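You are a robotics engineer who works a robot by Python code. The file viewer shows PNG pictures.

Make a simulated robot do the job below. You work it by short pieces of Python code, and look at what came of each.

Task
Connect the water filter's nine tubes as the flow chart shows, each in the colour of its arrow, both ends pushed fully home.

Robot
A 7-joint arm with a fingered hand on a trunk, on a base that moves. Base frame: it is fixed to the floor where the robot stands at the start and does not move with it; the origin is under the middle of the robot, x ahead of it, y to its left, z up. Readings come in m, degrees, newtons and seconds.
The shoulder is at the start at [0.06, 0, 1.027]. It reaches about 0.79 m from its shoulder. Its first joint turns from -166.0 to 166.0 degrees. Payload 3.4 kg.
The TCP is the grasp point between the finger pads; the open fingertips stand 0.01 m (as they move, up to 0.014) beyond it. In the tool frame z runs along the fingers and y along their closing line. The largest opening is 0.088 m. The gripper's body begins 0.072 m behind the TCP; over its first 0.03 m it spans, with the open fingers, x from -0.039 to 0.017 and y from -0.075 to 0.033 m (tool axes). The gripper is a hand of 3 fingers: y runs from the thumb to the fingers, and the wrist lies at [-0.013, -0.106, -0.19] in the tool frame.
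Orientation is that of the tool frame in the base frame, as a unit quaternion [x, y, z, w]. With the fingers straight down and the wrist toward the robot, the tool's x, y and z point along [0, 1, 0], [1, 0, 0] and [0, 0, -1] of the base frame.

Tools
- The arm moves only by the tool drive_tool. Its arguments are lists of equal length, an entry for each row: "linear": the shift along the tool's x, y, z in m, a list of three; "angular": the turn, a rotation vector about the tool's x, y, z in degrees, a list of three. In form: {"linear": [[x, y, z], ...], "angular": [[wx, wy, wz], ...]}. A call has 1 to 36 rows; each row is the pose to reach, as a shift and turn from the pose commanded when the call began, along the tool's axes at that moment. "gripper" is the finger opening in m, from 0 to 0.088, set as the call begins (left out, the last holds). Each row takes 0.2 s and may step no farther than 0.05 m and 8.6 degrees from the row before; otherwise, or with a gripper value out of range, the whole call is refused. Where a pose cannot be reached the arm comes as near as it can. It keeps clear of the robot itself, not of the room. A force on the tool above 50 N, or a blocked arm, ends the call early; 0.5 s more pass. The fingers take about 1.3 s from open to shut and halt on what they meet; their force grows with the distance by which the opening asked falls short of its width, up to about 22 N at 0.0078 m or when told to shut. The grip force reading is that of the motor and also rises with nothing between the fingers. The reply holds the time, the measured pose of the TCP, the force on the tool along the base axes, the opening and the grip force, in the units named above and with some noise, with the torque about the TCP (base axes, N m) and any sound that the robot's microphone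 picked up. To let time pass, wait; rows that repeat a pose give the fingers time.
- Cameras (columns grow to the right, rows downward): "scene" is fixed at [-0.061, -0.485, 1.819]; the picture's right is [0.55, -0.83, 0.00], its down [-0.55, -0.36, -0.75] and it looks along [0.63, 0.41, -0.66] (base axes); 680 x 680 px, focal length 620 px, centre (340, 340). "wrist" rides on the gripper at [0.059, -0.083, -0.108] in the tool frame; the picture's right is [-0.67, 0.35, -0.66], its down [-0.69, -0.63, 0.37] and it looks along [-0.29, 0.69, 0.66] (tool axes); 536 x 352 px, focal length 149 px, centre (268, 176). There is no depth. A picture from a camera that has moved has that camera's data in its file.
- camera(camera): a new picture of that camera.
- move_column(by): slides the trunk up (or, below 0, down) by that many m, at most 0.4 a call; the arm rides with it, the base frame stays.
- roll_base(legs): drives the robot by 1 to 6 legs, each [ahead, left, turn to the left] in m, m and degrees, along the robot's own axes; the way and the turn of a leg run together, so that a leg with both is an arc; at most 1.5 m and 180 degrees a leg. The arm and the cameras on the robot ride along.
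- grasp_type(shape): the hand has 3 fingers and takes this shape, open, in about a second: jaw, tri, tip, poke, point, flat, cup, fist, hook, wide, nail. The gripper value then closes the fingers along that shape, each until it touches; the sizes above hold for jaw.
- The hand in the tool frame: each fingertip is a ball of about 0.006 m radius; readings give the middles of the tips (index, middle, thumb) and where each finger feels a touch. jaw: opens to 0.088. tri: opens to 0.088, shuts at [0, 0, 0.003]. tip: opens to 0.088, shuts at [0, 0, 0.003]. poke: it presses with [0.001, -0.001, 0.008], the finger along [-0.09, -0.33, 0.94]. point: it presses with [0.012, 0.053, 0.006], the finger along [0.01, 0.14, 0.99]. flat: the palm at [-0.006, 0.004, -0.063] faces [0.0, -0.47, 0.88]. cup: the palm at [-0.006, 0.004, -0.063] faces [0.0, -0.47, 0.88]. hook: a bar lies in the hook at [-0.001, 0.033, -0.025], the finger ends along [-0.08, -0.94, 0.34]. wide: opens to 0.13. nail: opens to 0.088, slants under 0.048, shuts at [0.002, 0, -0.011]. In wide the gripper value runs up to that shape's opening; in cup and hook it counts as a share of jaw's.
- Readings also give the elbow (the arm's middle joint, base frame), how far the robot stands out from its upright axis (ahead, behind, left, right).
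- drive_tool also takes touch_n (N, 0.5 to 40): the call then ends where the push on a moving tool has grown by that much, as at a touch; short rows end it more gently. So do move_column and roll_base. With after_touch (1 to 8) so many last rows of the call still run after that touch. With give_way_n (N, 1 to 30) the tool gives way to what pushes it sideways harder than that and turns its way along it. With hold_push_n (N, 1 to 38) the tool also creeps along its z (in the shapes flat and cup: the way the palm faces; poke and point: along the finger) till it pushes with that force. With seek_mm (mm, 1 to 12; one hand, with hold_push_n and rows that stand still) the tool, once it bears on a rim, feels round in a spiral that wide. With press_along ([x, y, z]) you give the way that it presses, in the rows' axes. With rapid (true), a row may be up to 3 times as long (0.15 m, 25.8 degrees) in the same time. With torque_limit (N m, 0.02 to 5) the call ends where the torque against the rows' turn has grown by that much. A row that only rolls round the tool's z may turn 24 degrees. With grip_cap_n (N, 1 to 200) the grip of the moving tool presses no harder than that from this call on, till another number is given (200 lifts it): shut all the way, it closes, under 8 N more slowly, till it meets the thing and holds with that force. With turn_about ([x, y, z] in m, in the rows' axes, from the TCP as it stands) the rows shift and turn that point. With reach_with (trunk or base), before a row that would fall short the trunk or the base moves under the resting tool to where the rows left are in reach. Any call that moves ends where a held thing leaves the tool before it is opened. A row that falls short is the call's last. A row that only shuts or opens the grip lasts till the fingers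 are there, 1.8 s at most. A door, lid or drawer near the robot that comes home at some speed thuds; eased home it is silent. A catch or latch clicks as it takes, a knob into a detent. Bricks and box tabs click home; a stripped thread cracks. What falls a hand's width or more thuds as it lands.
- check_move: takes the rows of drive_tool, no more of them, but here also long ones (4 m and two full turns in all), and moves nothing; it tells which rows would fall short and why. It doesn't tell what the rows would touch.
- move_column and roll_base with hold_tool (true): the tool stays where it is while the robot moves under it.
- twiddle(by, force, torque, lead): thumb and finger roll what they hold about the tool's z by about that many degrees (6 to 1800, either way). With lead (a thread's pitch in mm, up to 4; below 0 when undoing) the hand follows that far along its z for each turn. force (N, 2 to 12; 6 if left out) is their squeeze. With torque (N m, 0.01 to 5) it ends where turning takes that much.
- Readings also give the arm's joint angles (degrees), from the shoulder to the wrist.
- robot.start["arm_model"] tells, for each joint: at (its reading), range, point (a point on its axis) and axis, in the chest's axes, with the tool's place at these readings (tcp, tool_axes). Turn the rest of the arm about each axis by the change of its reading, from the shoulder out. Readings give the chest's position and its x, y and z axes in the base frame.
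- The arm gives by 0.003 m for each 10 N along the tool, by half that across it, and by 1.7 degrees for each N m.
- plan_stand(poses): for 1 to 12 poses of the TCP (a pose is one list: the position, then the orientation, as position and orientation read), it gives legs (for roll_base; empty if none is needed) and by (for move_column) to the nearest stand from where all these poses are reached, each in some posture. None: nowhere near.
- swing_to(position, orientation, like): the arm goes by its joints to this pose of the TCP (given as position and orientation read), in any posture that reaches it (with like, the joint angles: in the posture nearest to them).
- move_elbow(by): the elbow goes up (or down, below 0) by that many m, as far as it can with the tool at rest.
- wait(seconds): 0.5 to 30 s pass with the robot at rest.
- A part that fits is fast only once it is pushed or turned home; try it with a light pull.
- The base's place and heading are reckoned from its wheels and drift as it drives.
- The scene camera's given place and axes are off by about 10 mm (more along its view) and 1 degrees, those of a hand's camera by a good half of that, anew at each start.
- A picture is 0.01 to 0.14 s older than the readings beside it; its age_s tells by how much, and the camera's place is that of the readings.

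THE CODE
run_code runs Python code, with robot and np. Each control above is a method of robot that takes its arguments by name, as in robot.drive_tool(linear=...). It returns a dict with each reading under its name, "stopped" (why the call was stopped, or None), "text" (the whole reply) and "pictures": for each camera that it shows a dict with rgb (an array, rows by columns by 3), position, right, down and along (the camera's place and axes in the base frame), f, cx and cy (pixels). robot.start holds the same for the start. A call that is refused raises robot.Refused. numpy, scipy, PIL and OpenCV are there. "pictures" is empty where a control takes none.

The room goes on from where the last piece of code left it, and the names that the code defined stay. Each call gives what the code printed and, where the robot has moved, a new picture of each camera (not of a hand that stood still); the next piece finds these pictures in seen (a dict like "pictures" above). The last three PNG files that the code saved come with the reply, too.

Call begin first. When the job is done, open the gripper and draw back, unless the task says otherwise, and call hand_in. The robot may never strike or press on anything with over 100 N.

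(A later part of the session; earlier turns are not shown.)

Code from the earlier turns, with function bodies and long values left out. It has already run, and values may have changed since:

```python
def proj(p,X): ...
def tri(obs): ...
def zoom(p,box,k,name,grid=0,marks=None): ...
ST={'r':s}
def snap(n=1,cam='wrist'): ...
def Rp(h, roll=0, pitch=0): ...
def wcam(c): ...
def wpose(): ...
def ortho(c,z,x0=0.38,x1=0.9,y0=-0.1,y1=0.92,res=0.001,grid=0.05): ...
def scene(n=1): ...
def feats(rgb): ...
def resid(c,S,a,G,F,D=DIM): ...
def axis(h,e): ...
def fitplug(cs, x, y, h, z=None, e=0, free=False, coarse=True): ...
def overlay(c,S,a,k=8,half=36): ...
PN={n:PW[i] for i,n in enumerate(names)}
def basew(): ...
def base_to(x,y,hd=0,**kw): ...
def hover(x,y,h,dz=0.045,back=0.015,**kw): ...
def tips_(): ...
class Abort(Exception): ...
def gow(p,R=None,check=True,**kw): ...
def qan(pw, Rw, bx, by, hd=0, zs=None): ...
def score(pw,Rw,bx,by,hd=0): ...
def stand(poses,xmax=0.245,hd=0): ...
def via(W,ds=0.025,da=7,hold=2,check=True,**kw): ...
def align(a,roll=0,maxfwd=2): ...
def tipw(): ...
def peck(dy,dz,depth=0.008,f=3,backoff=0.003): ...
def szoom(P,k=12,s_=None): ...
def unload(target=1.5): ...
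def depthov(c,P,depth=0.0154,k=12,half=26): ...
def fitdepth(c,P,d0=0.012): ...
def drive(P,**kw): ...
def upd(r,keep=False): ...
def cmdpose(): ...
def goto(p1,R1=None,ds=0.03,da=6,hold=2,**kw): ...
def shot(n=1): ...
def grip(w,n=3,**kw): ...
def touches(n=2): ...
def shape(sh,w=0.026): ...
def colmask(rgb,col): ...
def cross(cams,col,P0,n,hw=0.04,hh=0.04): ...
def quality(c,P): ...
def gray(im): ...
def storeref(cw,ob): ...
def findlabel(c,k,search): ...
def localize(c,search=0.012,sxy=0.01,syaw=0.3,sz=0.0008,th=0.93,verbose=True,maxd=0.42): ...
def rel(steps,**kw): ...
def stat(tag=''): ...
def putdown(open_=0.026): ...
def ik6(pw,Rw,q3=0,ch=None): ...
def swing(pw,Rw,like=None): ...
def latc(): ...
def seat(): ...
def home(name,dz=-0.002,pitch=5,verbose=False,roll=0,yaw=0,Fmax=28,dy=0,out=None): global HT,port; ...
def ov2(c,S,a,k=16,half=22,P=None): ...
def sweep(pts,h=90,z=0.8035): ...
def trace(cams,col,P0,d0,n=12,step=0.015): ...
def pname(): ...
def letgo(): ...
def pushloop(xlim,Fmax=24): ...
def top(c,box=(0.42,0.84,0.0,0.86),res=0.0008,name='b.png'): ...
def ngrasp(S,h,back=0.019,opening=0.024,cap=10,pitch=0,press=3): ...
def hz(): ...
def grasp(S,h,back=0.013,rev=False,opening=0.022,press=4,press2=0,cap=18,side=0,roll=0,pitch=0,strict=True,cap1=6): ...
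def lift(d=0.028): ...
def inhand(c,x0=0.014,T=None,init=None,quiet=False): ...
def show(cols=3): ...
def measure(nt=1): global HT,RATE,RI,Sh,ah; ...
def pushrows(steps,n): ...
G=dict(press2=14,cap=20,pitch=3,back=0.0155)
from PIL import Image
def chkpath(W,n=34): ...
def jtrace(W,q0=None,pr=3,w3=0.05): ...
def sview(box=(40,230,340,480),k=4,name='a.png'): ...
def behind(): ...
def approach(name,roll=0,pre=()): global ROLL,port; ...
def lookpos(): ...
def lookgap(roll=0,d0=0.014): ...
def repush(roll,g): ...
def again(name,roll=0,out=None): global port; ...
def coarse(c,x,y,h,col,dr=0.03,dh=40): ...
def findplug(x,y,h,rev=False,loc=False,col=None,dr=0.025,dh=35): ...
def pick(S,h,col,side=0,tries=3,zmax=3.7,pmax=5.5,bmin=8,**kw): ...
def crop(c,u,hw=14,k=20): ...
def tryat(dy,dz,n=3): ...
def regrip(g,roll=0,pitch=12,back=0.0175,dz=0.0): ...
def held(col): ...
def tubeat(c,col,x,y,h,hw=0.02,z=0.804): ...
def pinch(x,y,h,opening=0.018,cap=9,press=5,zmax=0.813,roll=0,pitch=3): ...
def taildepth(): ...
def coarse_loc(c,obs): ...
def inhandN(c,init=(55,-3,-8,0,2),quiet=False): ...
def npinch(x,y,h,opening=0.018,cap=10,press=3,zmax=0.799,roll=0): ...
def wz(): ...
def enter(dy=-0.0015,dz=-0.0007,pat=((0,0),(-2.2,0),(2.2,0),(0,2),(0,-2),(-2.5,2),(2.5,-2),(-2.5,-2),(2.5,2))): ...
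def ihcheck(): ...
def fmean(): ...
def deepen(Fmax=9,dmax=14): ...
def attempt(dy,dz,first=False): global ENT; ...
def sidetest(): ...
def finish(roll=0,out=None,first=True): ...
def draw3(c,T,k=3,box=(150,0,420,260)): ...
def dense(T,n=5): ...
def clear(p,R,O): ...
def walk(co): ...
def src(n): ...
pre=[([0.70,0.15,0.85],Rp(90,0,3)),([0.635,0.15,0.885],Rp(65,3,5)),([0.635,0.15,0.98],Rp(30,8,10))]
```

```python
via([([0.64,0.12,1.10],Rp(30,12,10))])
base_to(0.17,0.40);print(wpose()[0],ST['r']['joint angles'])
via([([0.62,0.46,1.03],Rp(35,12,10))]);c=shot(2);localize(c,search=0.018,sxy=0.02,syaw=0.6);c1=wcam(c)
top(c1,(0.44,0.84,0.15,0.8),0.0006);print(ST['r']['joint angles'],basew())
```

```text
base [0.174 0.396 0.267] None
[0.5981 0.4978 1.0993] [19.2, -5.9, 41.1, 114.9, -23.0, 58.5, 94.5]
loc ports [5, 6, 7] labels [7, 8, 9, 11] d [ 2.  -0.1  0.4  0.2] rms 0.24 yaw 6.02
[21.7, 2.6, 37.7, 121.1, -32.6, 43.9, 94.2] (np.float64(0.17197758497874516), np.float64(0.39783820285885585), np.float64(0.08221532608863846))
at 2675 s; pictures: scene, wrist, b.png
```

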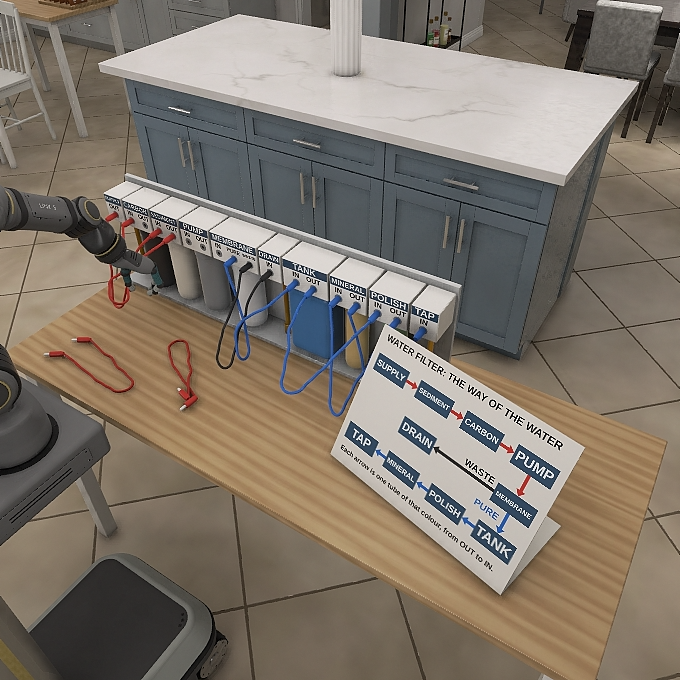

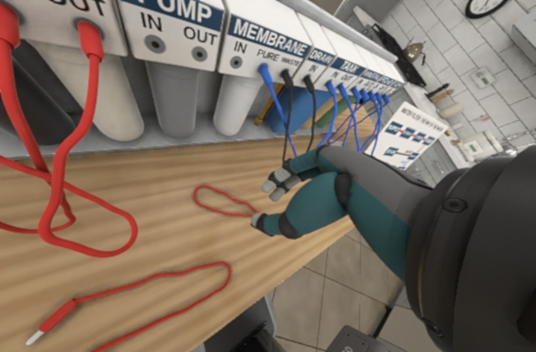

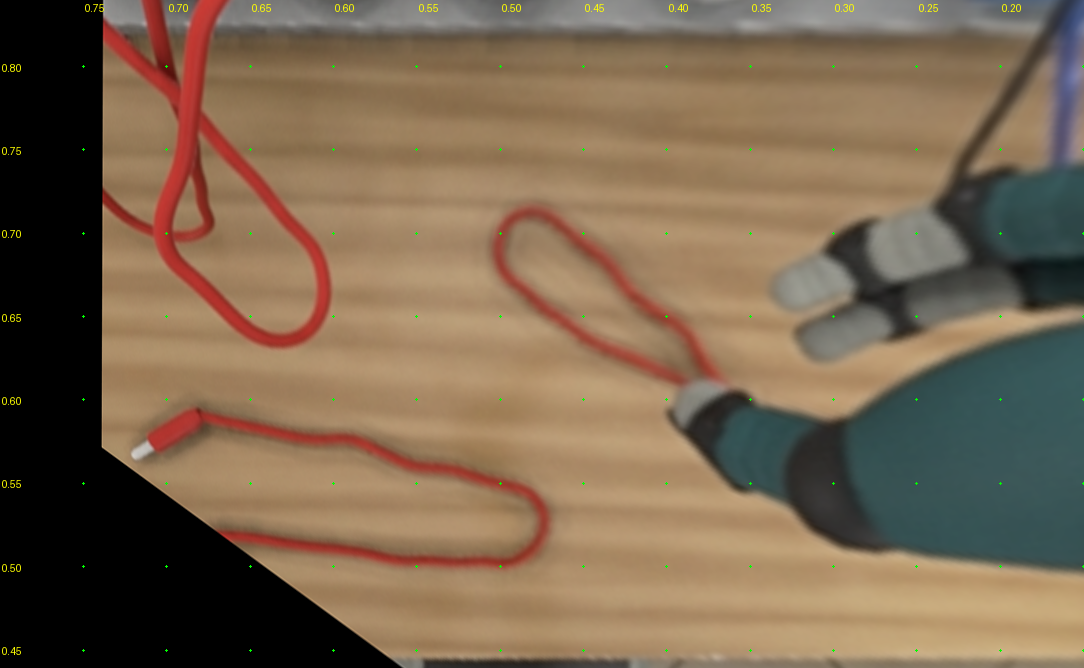

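```python
shape('nail',0.018)
W=[([0.64,0.46,0.97],Rp(85,5,0)),([0.70,0.475,0.86],Rp(130,0,0))]
print(chkpath(W)[:200]);jtrace(W,ST['r']['joint angles'],4)
via(W);c=wcam(shot(2))
for x,y,h in ((0.708,0.493,135),(0.712,0.487,115),(0.703,0.497,150)):print(tubeat(c,'r',x,y,h))
Image.fromarray(ortho(c,0.804,0.64,0.76,0.40,0.56,0.0002,0.01)).save('b.png');print(ST['r']['joint angles'])
```

```text
every row is in reach
fingertips at the last pose, as now bent (base frame): [[0.665, 0.525, 0.87], [0.661, 0.506, 0.899], [0.645, 0.504, 0.871]]
0 [0.621 0.462 1.026] 40 [ 22.   3.  38. 122. -35.  41.  91.] 0.0
4 [0.629 0.461 1.004] 58 [ 23.   6.  37. 124. -41.  32.  79.] 0.0
8 [0.636 0.46  0.981] 76 [ 25.  11.  37. 125. -48.  23.  66.] 0.0
12 [0.652 0.463 0.948] 94 [ 26.  19.  35. 124. -58.  13.  54.] 0.0
16 [0.676 0.469 0.904] 112 [ 32.  34.  39. 117. -66.   6.  38.] 0.0001
20 [0.7   0.475 0.86 ] 130 [ 47.  61.  56. 106. -69.  16.   5.] 0.0
(array([0.7088, 0.4938]), np.float32(0.5522762))
(array([0.7127, 0.4873]), np.float32(0.4552304))
(array([0.7034, 0.4977]), np.float32(0.57658064))
[46.0, 60.6, 55.5, 105.7, -68.9, 15.7, 5.3]
at 2682 s; pictures: scene, wrist, b.png
```

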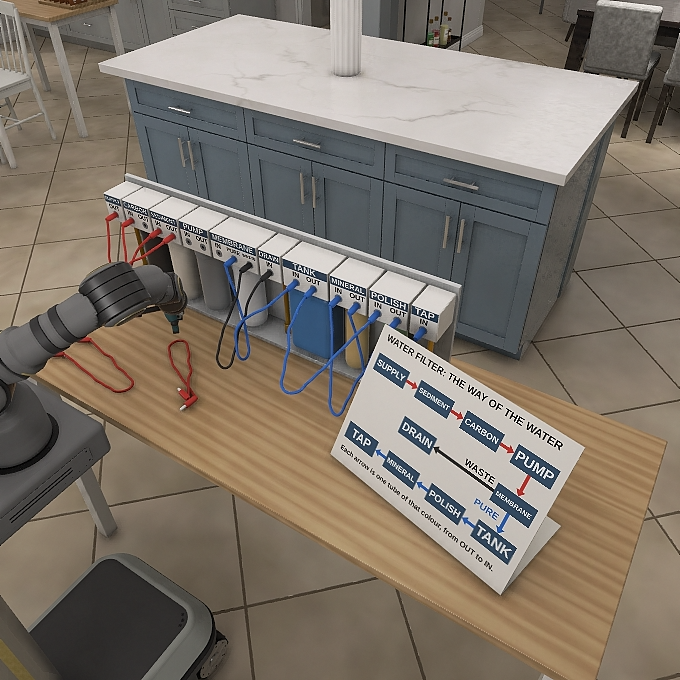

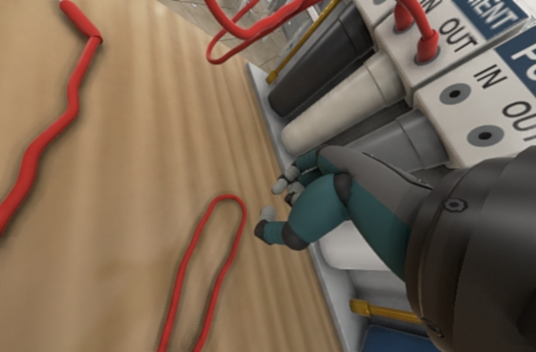

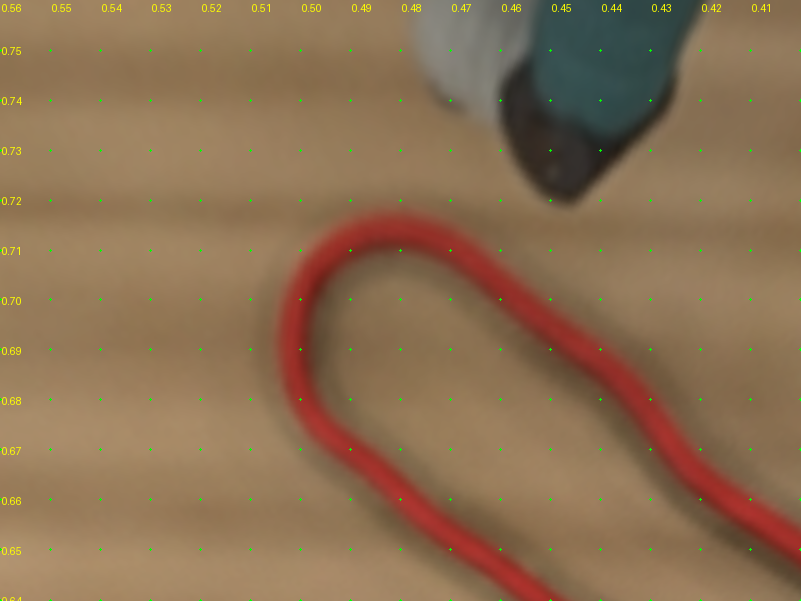

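```python
npinch(0.7088,0.4938,135)
lift(0.03);wz()
W=[([0.68,0.47,0.90],Rp(130,3,0),0.01),([0.62,0.41,1.0],Rp(130,10,0),0.01),([0.60,0.39,1.09],Rp(130,20,0),0.01)]
print(chkpath(W)[:200]);jtrace(W,ST['r']['joint angles'],4)
show()
```

```text
z 0.7939
shut 0.0 9.9 tip gap 13.8
every row is in reach
fingertips at the last pose, as now bent (base frame): [[0.572, 0.424, 1.1], [0.585, 0.422, 1.139], [0.564, 0.414, 1.106]]
0 [0.704 0.489 0.837] 134 [ 43.  65.  54. 102. -68.  15.  -0.] 0.0
4 [0.68 0.47 0.9 ] 130 [ 52.  55.  62. 111. -62.  22.   2.] 0.0
8 [0.646 0.436 0.957] 130 [ 67.  50.  76. 116. -53.  33.  -6.] 0.0
12 [0.616 0.406 1.018] 130 [ 80.  47.  91. 116. -44.  48. -12.] 0.0
16 [0.6  0.39 1.09] 130 [ 81.  42.  99. 107. -38.  67. -14.] 0.0
at 2691 s; pictures: scene, wrist, a.png
```

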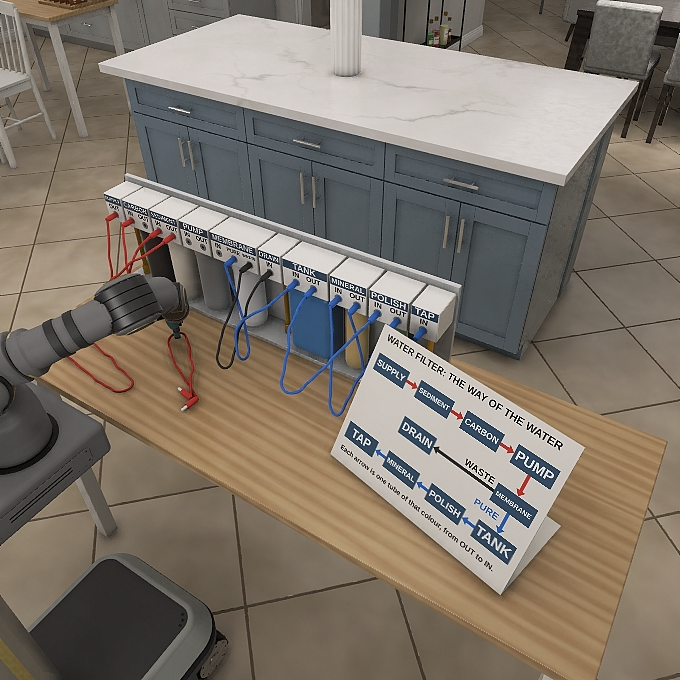

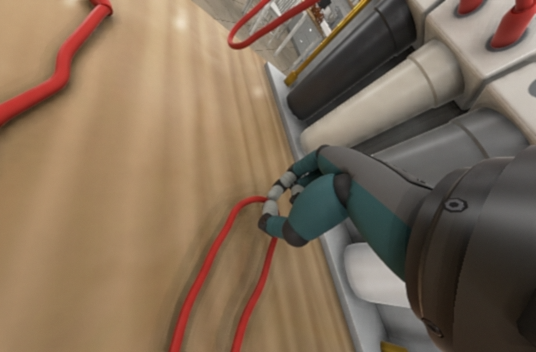

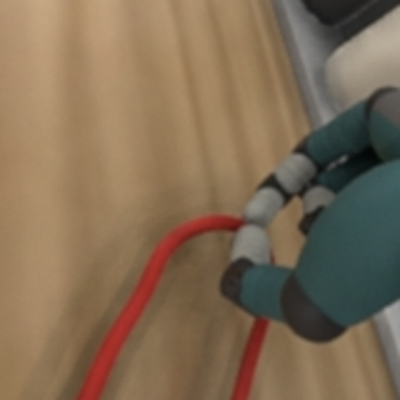

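```python
W=[([0.685,0.475,0.90],Rp(125,3,0),0.01),([0.65,0.44,0.99],Rp(105,10,0),0.01),([0.63,0.42,1.09],Rp(80,15,0),0.01)]
W2=[([0.585,0.41,1.11],Rp(-5,12,0),0.01)]
print(chkpath(W+W2)[:200]);jtrace(W+W2,ST['r']['joint angles'],5)
via(W,da=4);wz();sview((100,220,340,460),4,'b.png');show()
```

```text
every row is in reach
fingertips at the last pose, as now bent (base frame): [[0.555, 0.428, 1.121], [0.545, 0.426, 1.161], [0.554, 0.441, 1.126]]
0 [0.705 0.49  0.837] 133 [ 41.  64.  52. 102. -69.  14.   2.] 0.0
5 [0.679 0.469 0.915] 122 [ 48.  46.  58. 113. -61.  19.  15.] 0.0
10 [0.65 0.44 0.99] 105 [ 61.  31.  71. 117. -46.  32.  22.] 0.0
15 [0.633 0.423 1.073] 84 [ 75.  17.  86. 111. -30.  48.  30.] 0.0
20 [0.62  0.418 1.094] 61 [ 90.   6.  98. 111. -24.  54.  48.] 0.0001
25 [0.608 0.415 1.1  ] 38 [ 96.   3. 107. 110. -28.  63.  74.] 0.0
30 [0.595 0.412 1.106] 14 [ 97.  -2. 107. 108. -24.  72.  94.] 0.0
34 [0.585 0.41  1.11 ] -5 [ 99.  -8. 106. 105. -17.  79. 106.] 0.0
at 2698 s; pictures: scene, wrist, b.png, a.png
```

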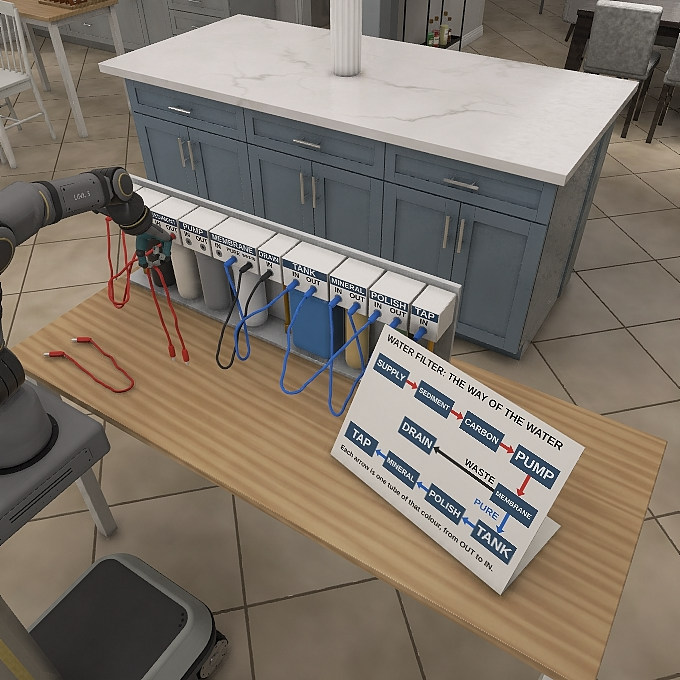

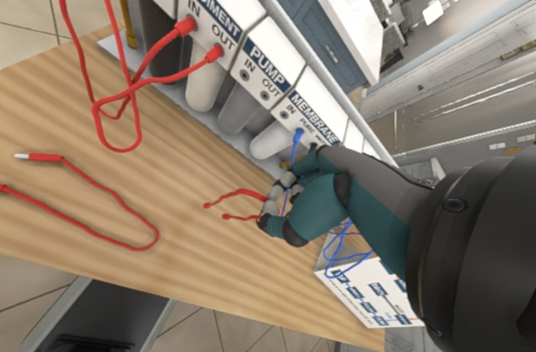

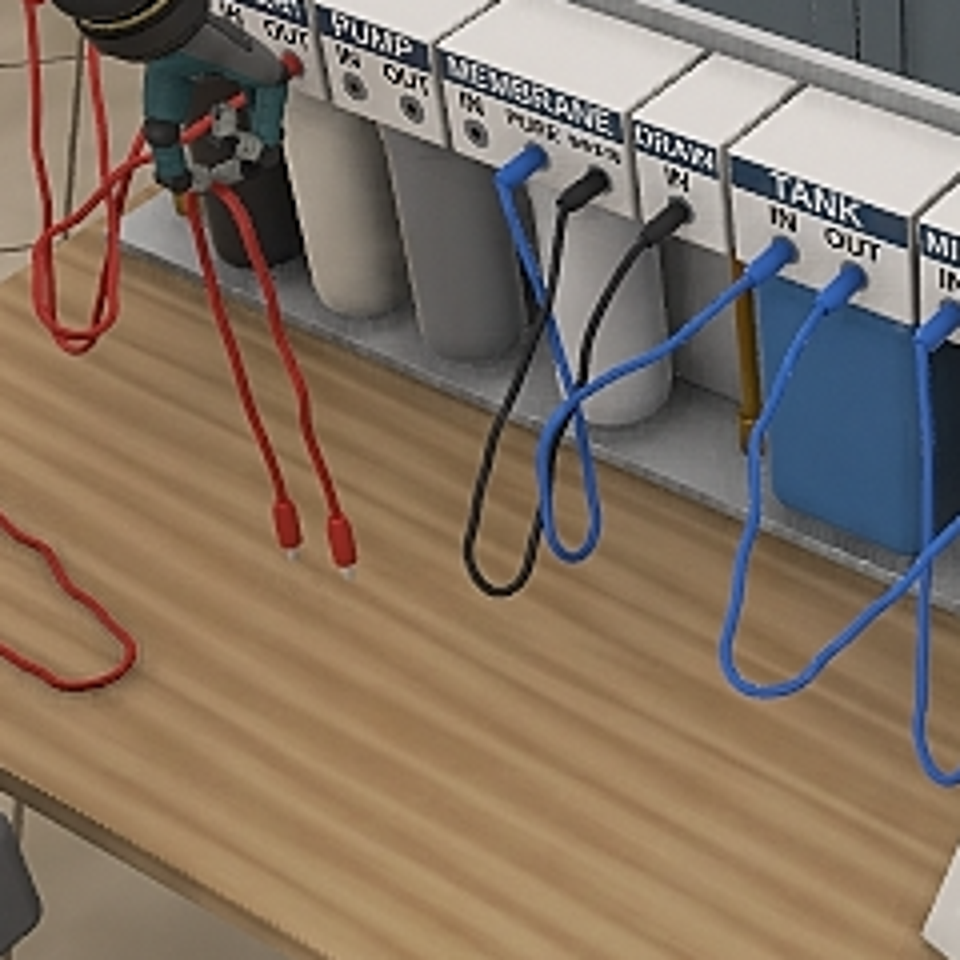

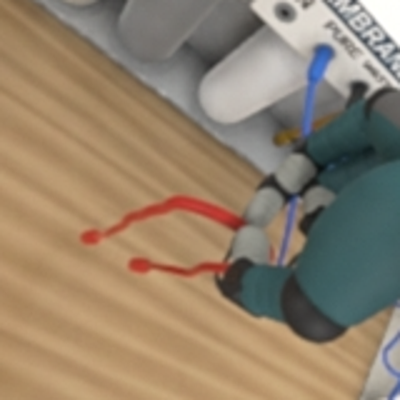

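```python
print(ST['r']['joint angles'])
base_to(0.11,0.36,hold_tool=True);print(ST['r']['joint angles'])
r=upd(robot.move_elbow(by=0.06));print(r['stopped'],ST['r']['joint angles'],wpose()[0])
W2=[([0.575,0.43,1.10],Rp(-5,12,0),0.01)]
W3=[([0.575,0.44,1.07],Rp(-8,10,0),0.008),([0.56,0.32,1.01],Rp(-8,10,0),0.008),([0.535,0.15,0.815],Rp(-8,0,0),0.006)]
print(chkpath(W2+W3)[:200]);jtrace(W2+W3,ST['r']['joint angles'],6)
```

```text
[77.6, 16.3, 88.9, 108.3, -29.0, 53.1, 31.9]
base [ 0.112  0.366 -0.218] None
[43.8, 29.0, 66.7, 91.2, -41.4, 60.6, 41.0]
None [26.1, 19.1, 40.3, 91.0, -23.7, 55.1, 30.5] [0.633  0.418  1.0928]
every row is in reach
fingertips at the last pose, as now bent (base frame): [[0.531, 0.167, 0.826], [0.521, 0.174, 0.866], [0.53, 0.181, 0.828]]
0 [0.63  0.419 1.093] 76 [ 24.  18.  39.  92. -25.  56.  36.] 0.0
6 [0.61  0.423 1.096] 47 [ 16.  15.  34.  94. -32.  65.  70.] 0.0
12 [0.591 0.427 1.098] 19 [  9.  16.  31.  92. -33.  78. 100.] 0.0
18 [0.575 0.435 1.085] -6 [  4.  21.  29.  89. -32.  88. 127.] 0.0
24 [0.564 0.354 1.027] -8 [ 12.  18.  25. 103. -34.  74. 124.] 0.0
30 [0.552 0.268 0.95 ] -8 [ 17.  24.  18. 111. -44.  59. 125.] 0.0
36 [0.541 0.189 0.86 ] -8 [ 19.  38.   8. 111. -60.  47. 134.] 0.0
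39 [0.535 0.15  0.815] -8 [ 19.  47.   3. 107. -68.  42. 140.] 0.0
at 2703 s; pictures: scene, wrist
```

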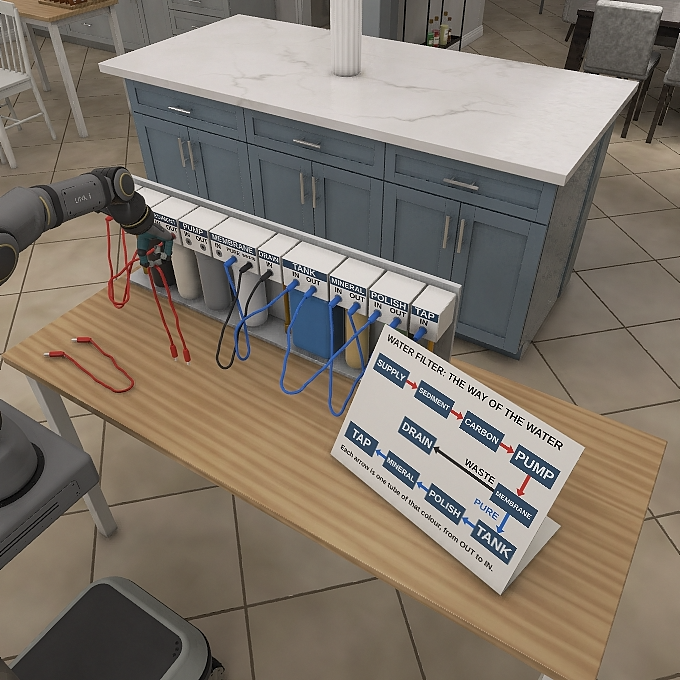

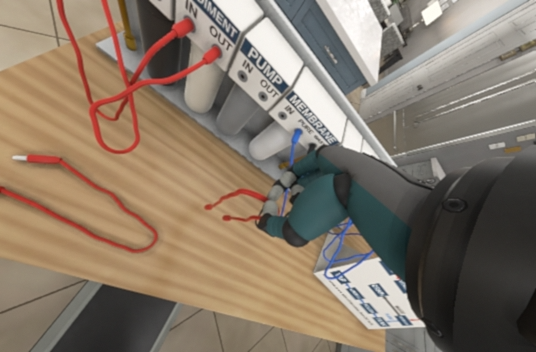

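```python
via(W2,da=4);robot_wait=upd(robot.wait(seconds=1.0))
c=shot(2);localize(c,search=0.018,sxy=0.02,syaw=0.6);wz();sview((100,220,340,460),4,'b.png');show();print(wpose()[0])
```

```text
localize: too few 0
[0.576  0.4298 1.1007]
at 2710 s; pictures: scene, wrist, b.png, a.png
```

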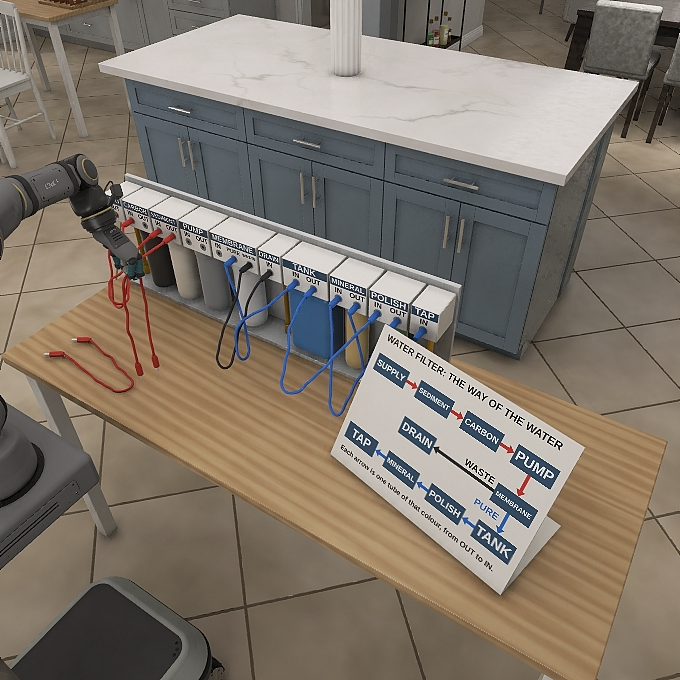

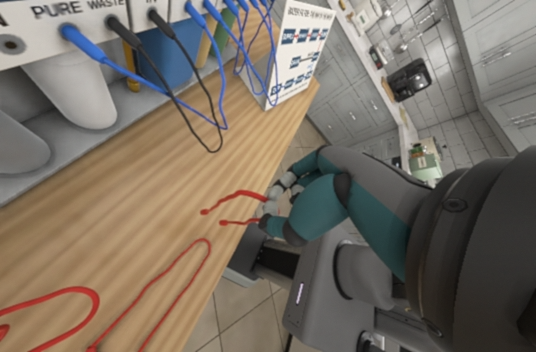

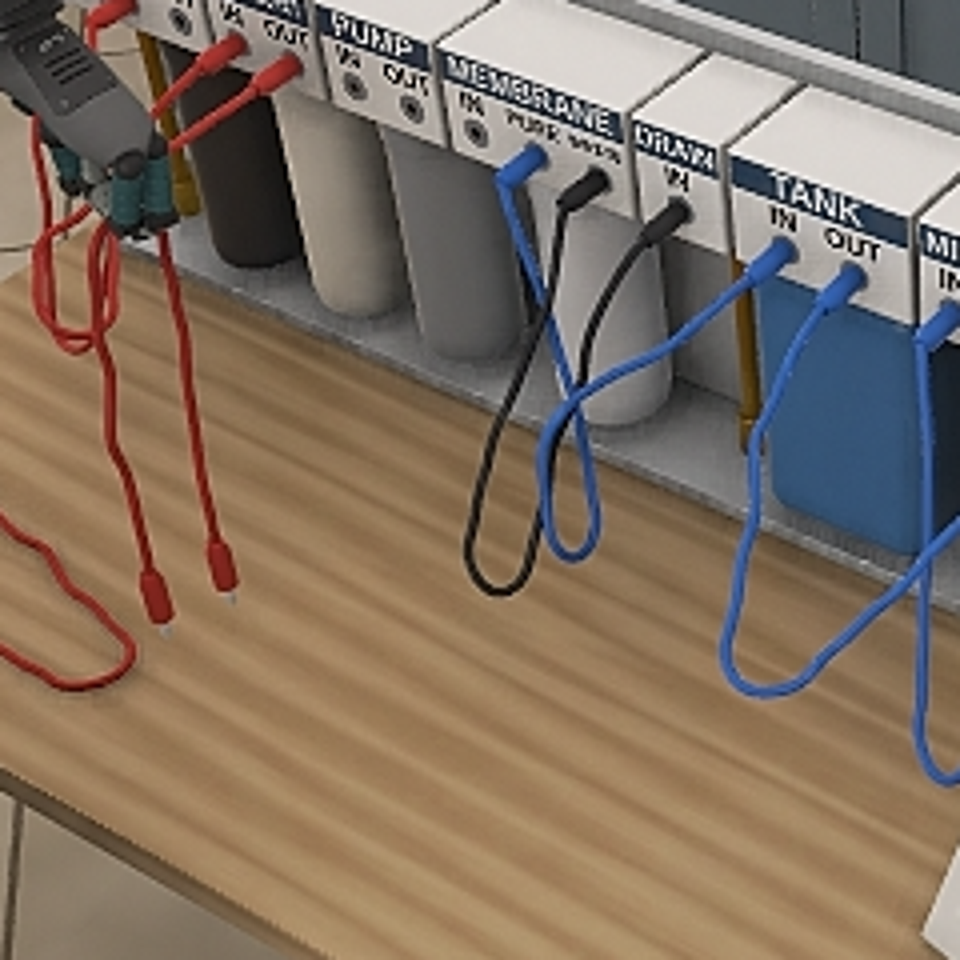

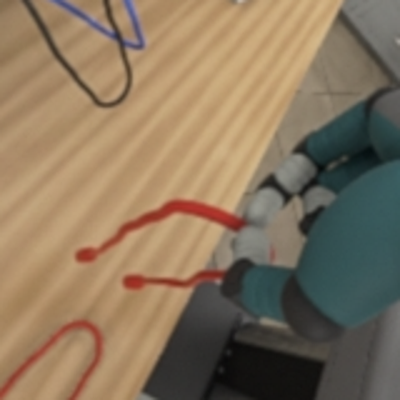

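```python
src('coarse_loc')
cw=wcam(c);print(proj(cw,PN['MEM_I']),proj(cw,PN['PURE']),proj(cw,PN['WASTE']))
s=scene()
print(tri([(cw,223.5,222.5),(s,139,369)]));print(tri([(cw,204,212),(s,155.5,361.5)]))
print(np.array(zoom(c,(0,0,200,100),5,None)).shape);zoom(c,(0,0,200,100),5,'a.png')
```

```text
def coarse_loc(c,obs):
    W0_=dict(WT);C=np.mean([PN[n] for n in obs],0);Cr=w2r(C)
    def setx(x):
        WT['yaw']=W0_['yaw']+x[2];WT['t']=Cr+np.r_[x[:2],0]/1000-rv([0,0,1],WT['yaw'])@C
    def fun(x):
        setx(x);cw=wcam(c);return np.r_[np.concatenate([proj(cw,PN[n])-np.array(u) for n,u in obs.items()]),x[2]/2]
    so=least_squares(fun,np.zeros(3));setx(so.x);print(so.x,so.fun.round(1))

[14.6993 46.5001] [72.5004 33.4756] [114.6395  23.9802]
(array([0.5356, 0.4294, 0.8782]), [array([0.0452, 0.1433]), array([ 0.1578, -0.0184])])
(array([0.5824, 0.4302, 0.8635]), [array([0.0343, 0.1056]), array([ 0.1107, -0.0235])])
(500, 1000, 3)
at 2710 s; pictures: a.png
```

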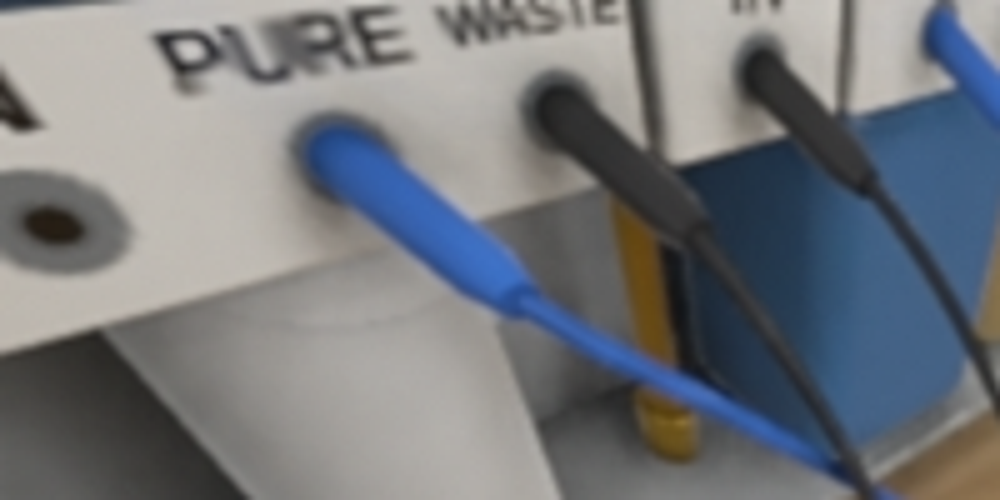

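```python
coarse_loc(c,{'MEM_I':(10.7,44.7),'PURE':(67.3,30.5),'WASTE':(110.5,20.7)})
R=Rp(-5,10,0)
W=[([0.585,0.435,1.072],R,0.008),([0.583,0.415,1.058],R,0.005),([0.578,0.37,1.04],R,0.007),([0.572,0.32,1.0],R,0.008)]
via(W);wz();sview((100,220,340,460),4,'b.png');show()
```

```text
[3.1    1.1428 1.3281] [-0.4 -0.2  0.7  0.2 -0.3 -0.   0.7]
at 2716 s; pictures: scene, wrist, b.png, a.png
```

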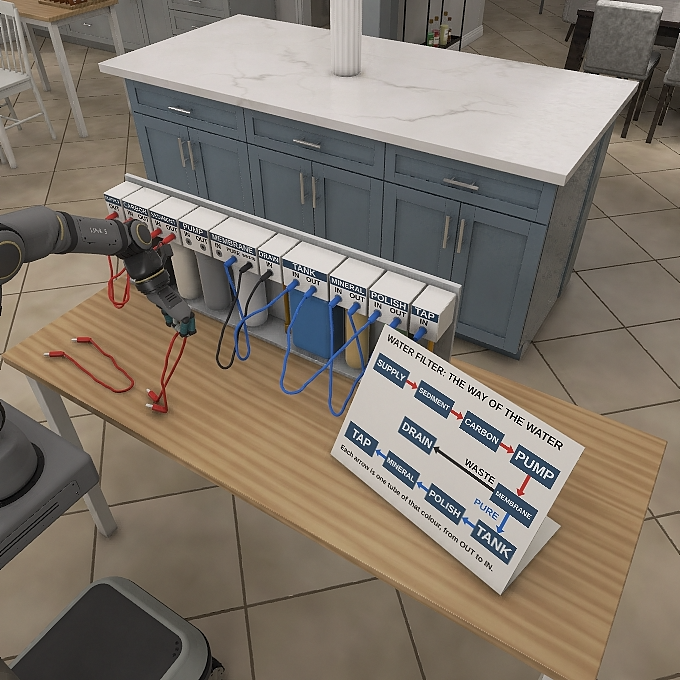

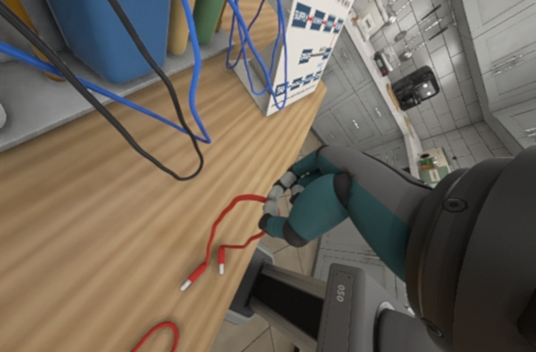

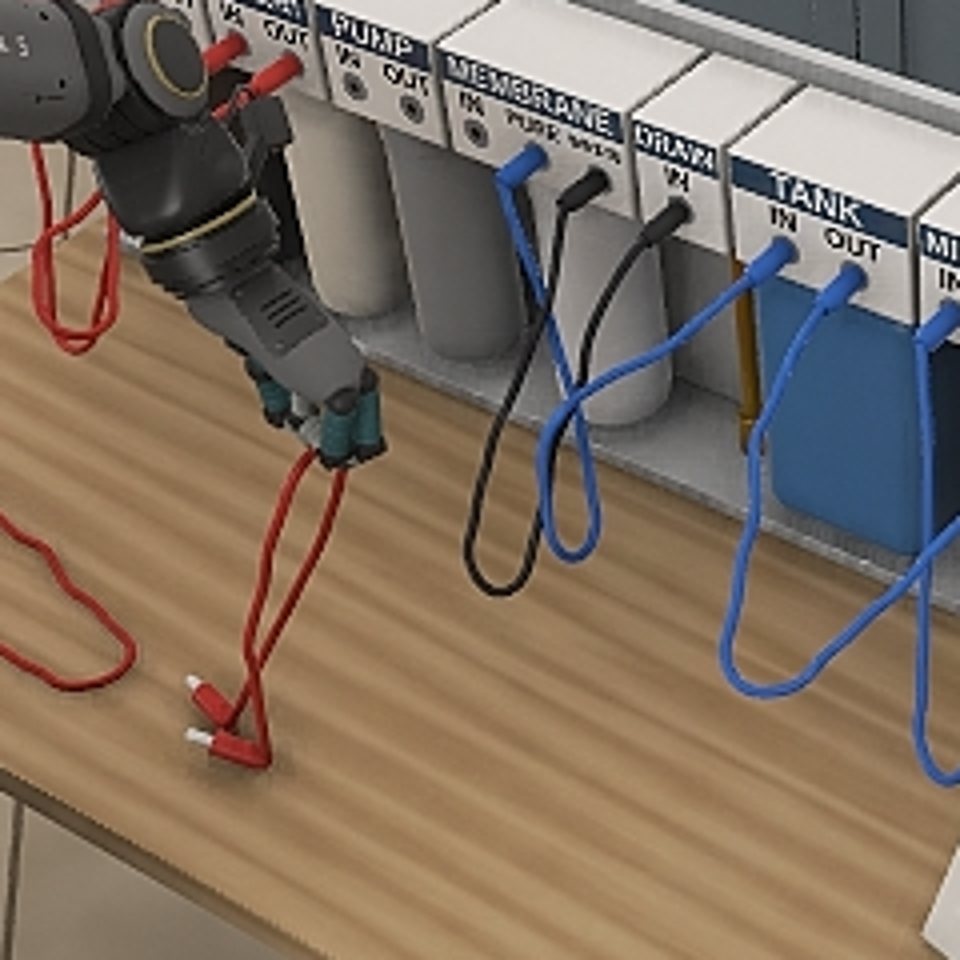

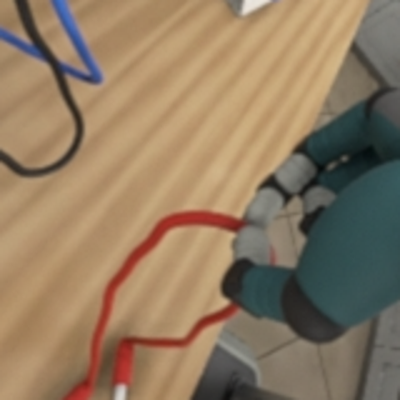

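```python
W=[([0.568,0.265,0.97],Rp(-3,8,0),0.008),([0.562,0.20,0.91],Rp(0,5,0),0.008),([0.558,0.16,0.85],Rp(0,2,0),0.008),([0.556,0.148,0.815],Rp(0,0,0),0.006),([0.556,0.148,0.803],Rp(0,0,0),0.004)]
via(W);grip(0.035,4);wz()
via([([0.555,0.15,0.86],Rp(0,0,0),0.01)]);wz()
via([([0.56,0.25,0.95],Rp(30,5,0)),([0.61,0.40,1.03],Rp(35,12,10))])
c=shot(2);localize(c,search=0.018,sxy=0.02,syaw=0.6)
via([([0.57,0.30,0.93],Rp(75,0,0))]);c2=wcam(shot(2));top(c2,(0.44,0.74,0.1,0.55),0.0004);show();print(ST['r']['joint angles'],basew())
```

```text
loc ports [6, 7] labels [8, 9, 10, 11] d [-3.  -0.5 -0.6 -1.4] rms 0.61 yaw 5.93
[25.5, 15.1, 16.8, 132.4, -118.6, 7.8, 120.8] (np.float64(0.11160012708535032), np.float64(0.3642326933748908), np.float64(-0.12650286848970804))
at 2738 s; pictures: scene, wrist, b.png, a.png
```

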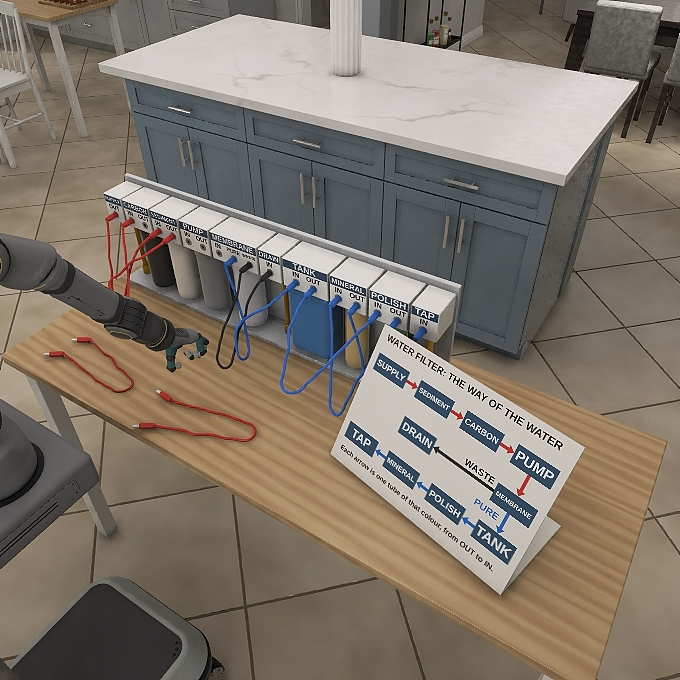

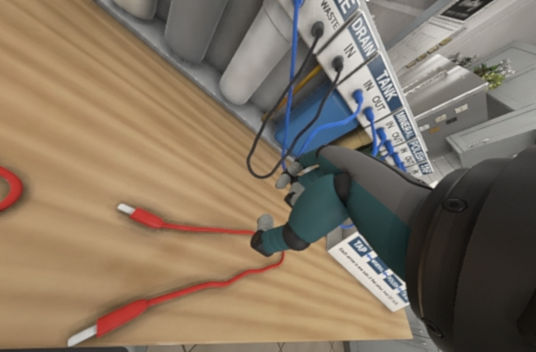

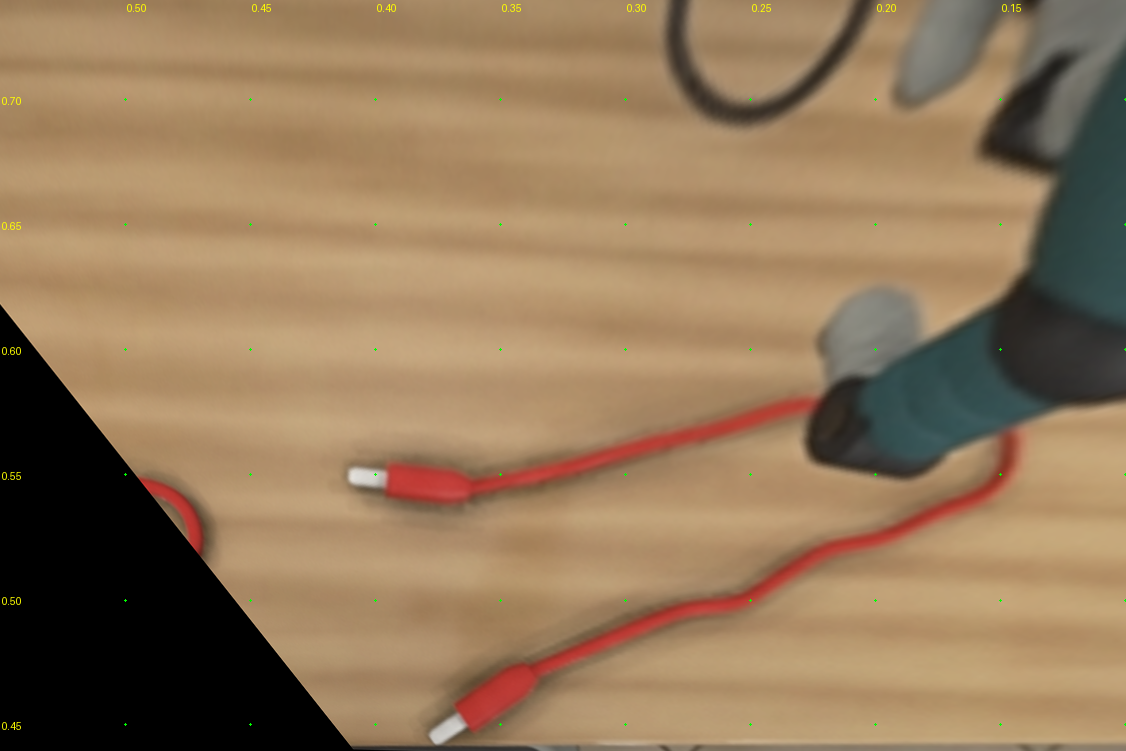

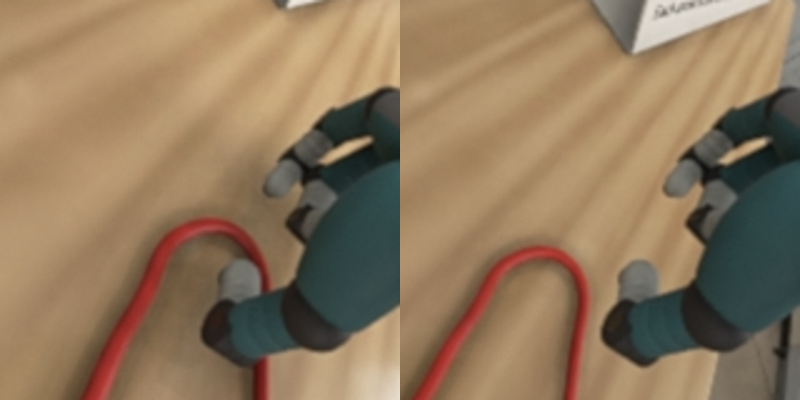

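```python
shape('tri',0.022)
S,h=findplug(0.548,0.396,84,col='r')
grasp(S,h,**G);lift(0.015);ihc=inhand(snap(),x0=0.0155,T=touches(0))
via([([0.58,0.385,0.826],Rp(78,0,3),0.008),([0.61,0.41,0.826],Rp(68,0,3),0.008)]);wz()
sview((100,300,340,480),4,'b.png');show();print(ST['r']['joint angles'])
```

```text
coarse 1.16 [0.5479 0.395  0.8081] 84
plug [0.5486 0.396  0.8081] 83.5 0.83
dz 3.5 -> 1.9 Fz 13 shut 0.0092 19.6 [[6.2, 6.6, 3.6], [-9.6, 5.9, 5.2], [0.2, -9.9, 2.8]]
t 2752.2 inhand: back 15.2 y -1.1 z 2.2 yaw 1.6 pitch 1.0 score 0.09 tip [30.6 -0.2  2.7]
[21.1, 47.8, 34.3, 118.6, -121.3, 38.5, 133.8]
at 2755 s; pictures: scene, wrist, b.png, a.png
```

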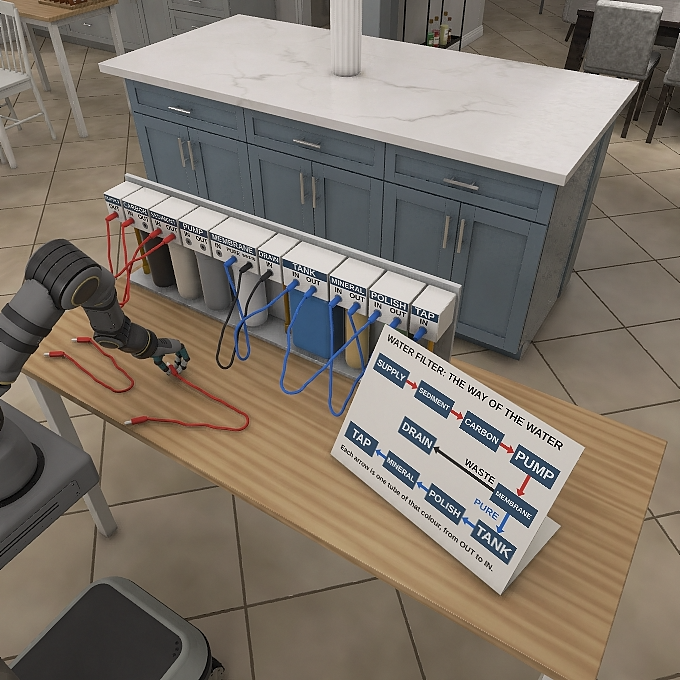

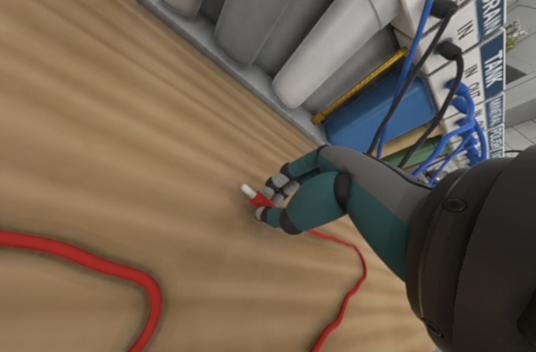

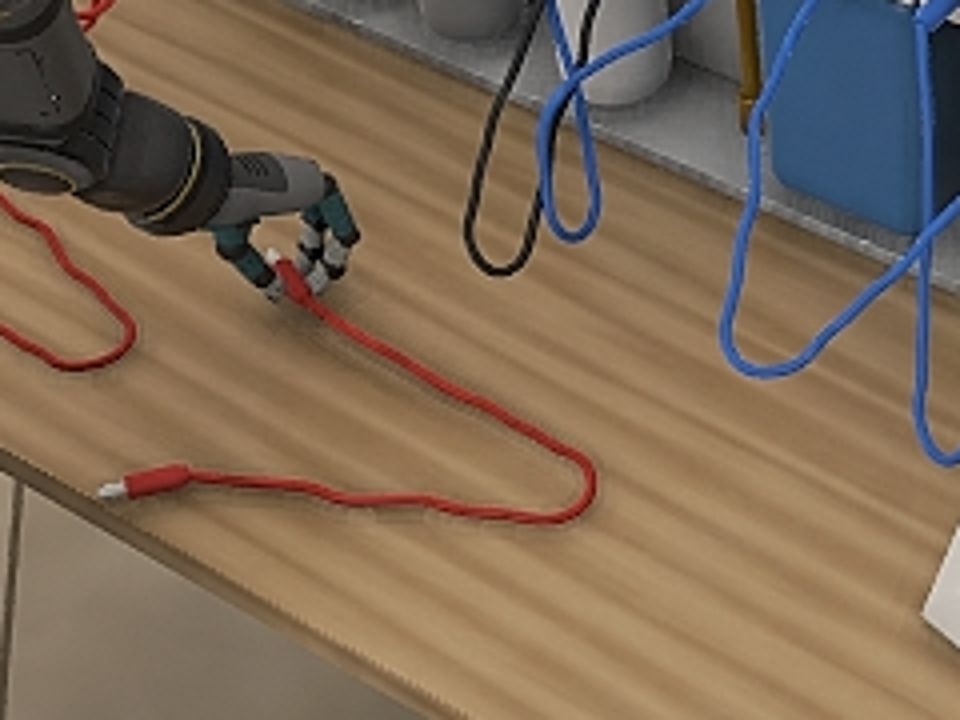

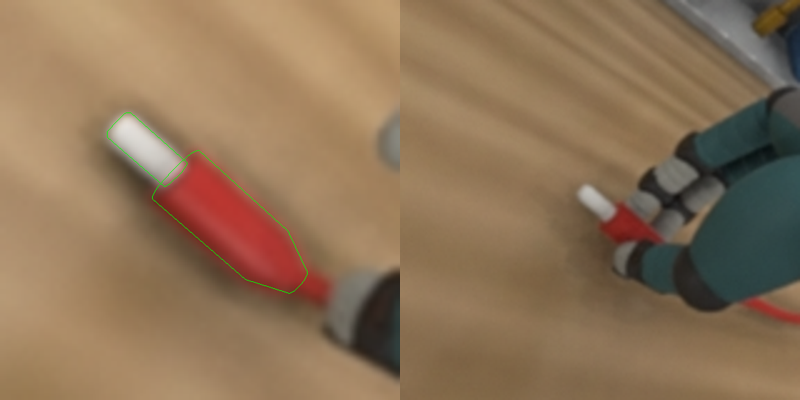

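```python
via([([0.65,0.43,0.84],Rp(62,0,3),0.008),([0.68,0.45,0.87],Rp(55,0,3),0.008)]);wz()
sview((100,300,340,480),4,'b.png');ihcheck();show();print(ST['r']['joint angles'])
```

```text
t 2759.0 inhand: back 14.9 y -0.9 z 2.1 yaw -1.6 pitch -0.5 score 0.06 tip [30.3 -1.8  1.8]
[11.7, 52.0, 37.4, 96.5, -92.3, 48.9, 116.5]
at 2759 s; pictures: scene, wrist, b.png, a.png
```

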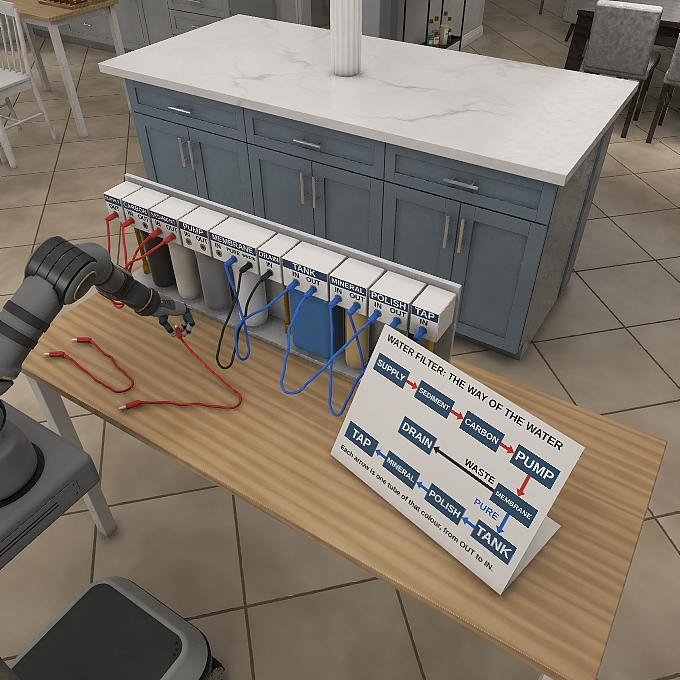

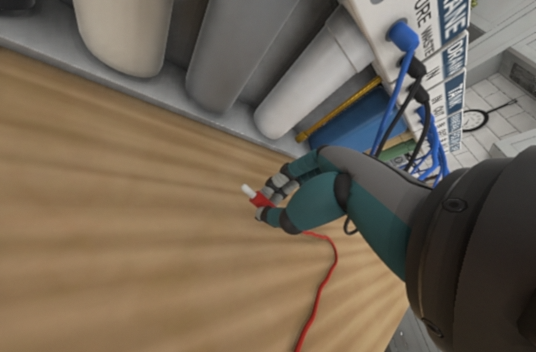

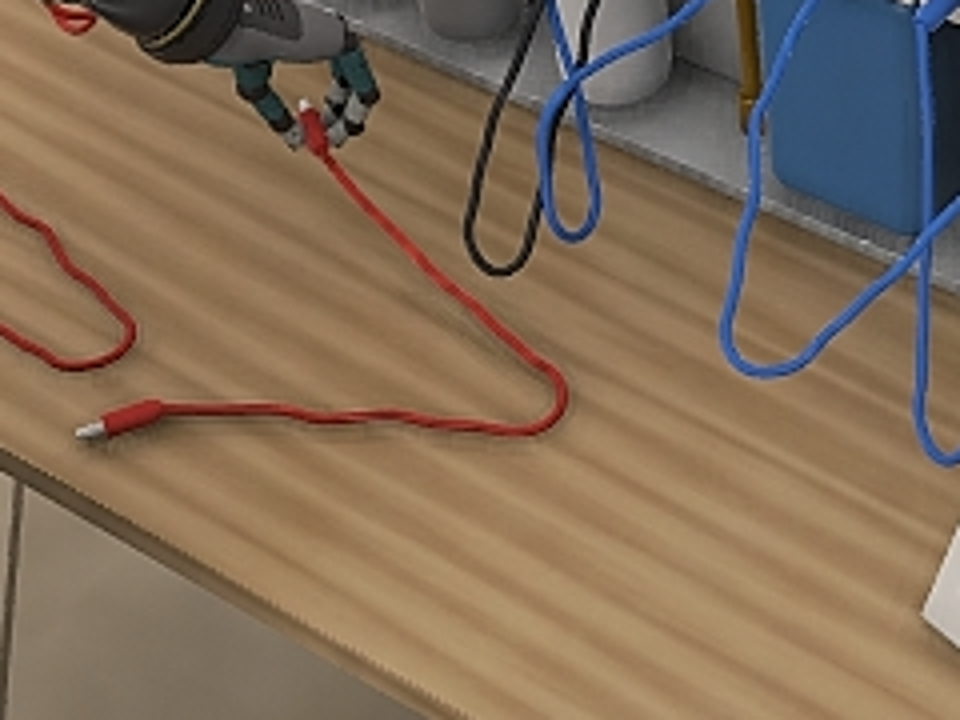

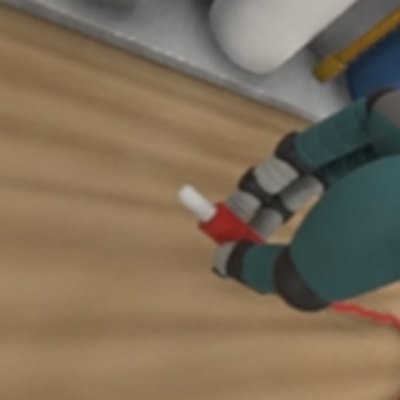

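```python
via([([0.64,0.45,0.94],Rp(38,4,6)),([0.61,0.44,1.025],Rp(10,10,10))])
base_to(0.225,0.364);print(wpose()[0]);ihcheck()
try:approach('MEM_I',10)
except Abort as e:print('abort',e)
show();sview((100,220,340,480),4,'b.png');print(ST['r']['joint angles'])
```

```text
base [ 0.22   0.362 -0.227] None
[0.7212 0.4388 1.0259]
t 2763.3 inhand: back 15.1 y -1.0 z 2.0 yaw 0.3 pitch 0.7 score 0.05 tip [30.5 -0.8  2.4]
loc ports [6, 7] labels [6, 7, 8] d [-0.8  1.3  0.2  0.1] rms 0.27 yaw 6.04
t 2764.2 inhand: back 15.3 y -1.2 z 1.6 yaw 0.1 pitch 0.8 score 0.04 tip [30.7 -1.1  2.1]
t 2765.3 inhand: back 14.8 y -0.8 z 2.0 yaw -0.3 pitch 2.1 score 0.05 tip [30.2 -1.   3.1]
[10.4, 44.8, 43.0, 71.5, -52.5, 89.8, 124.6]
at 2765 s; pictures: scene, wrist, a.png, b.png
```

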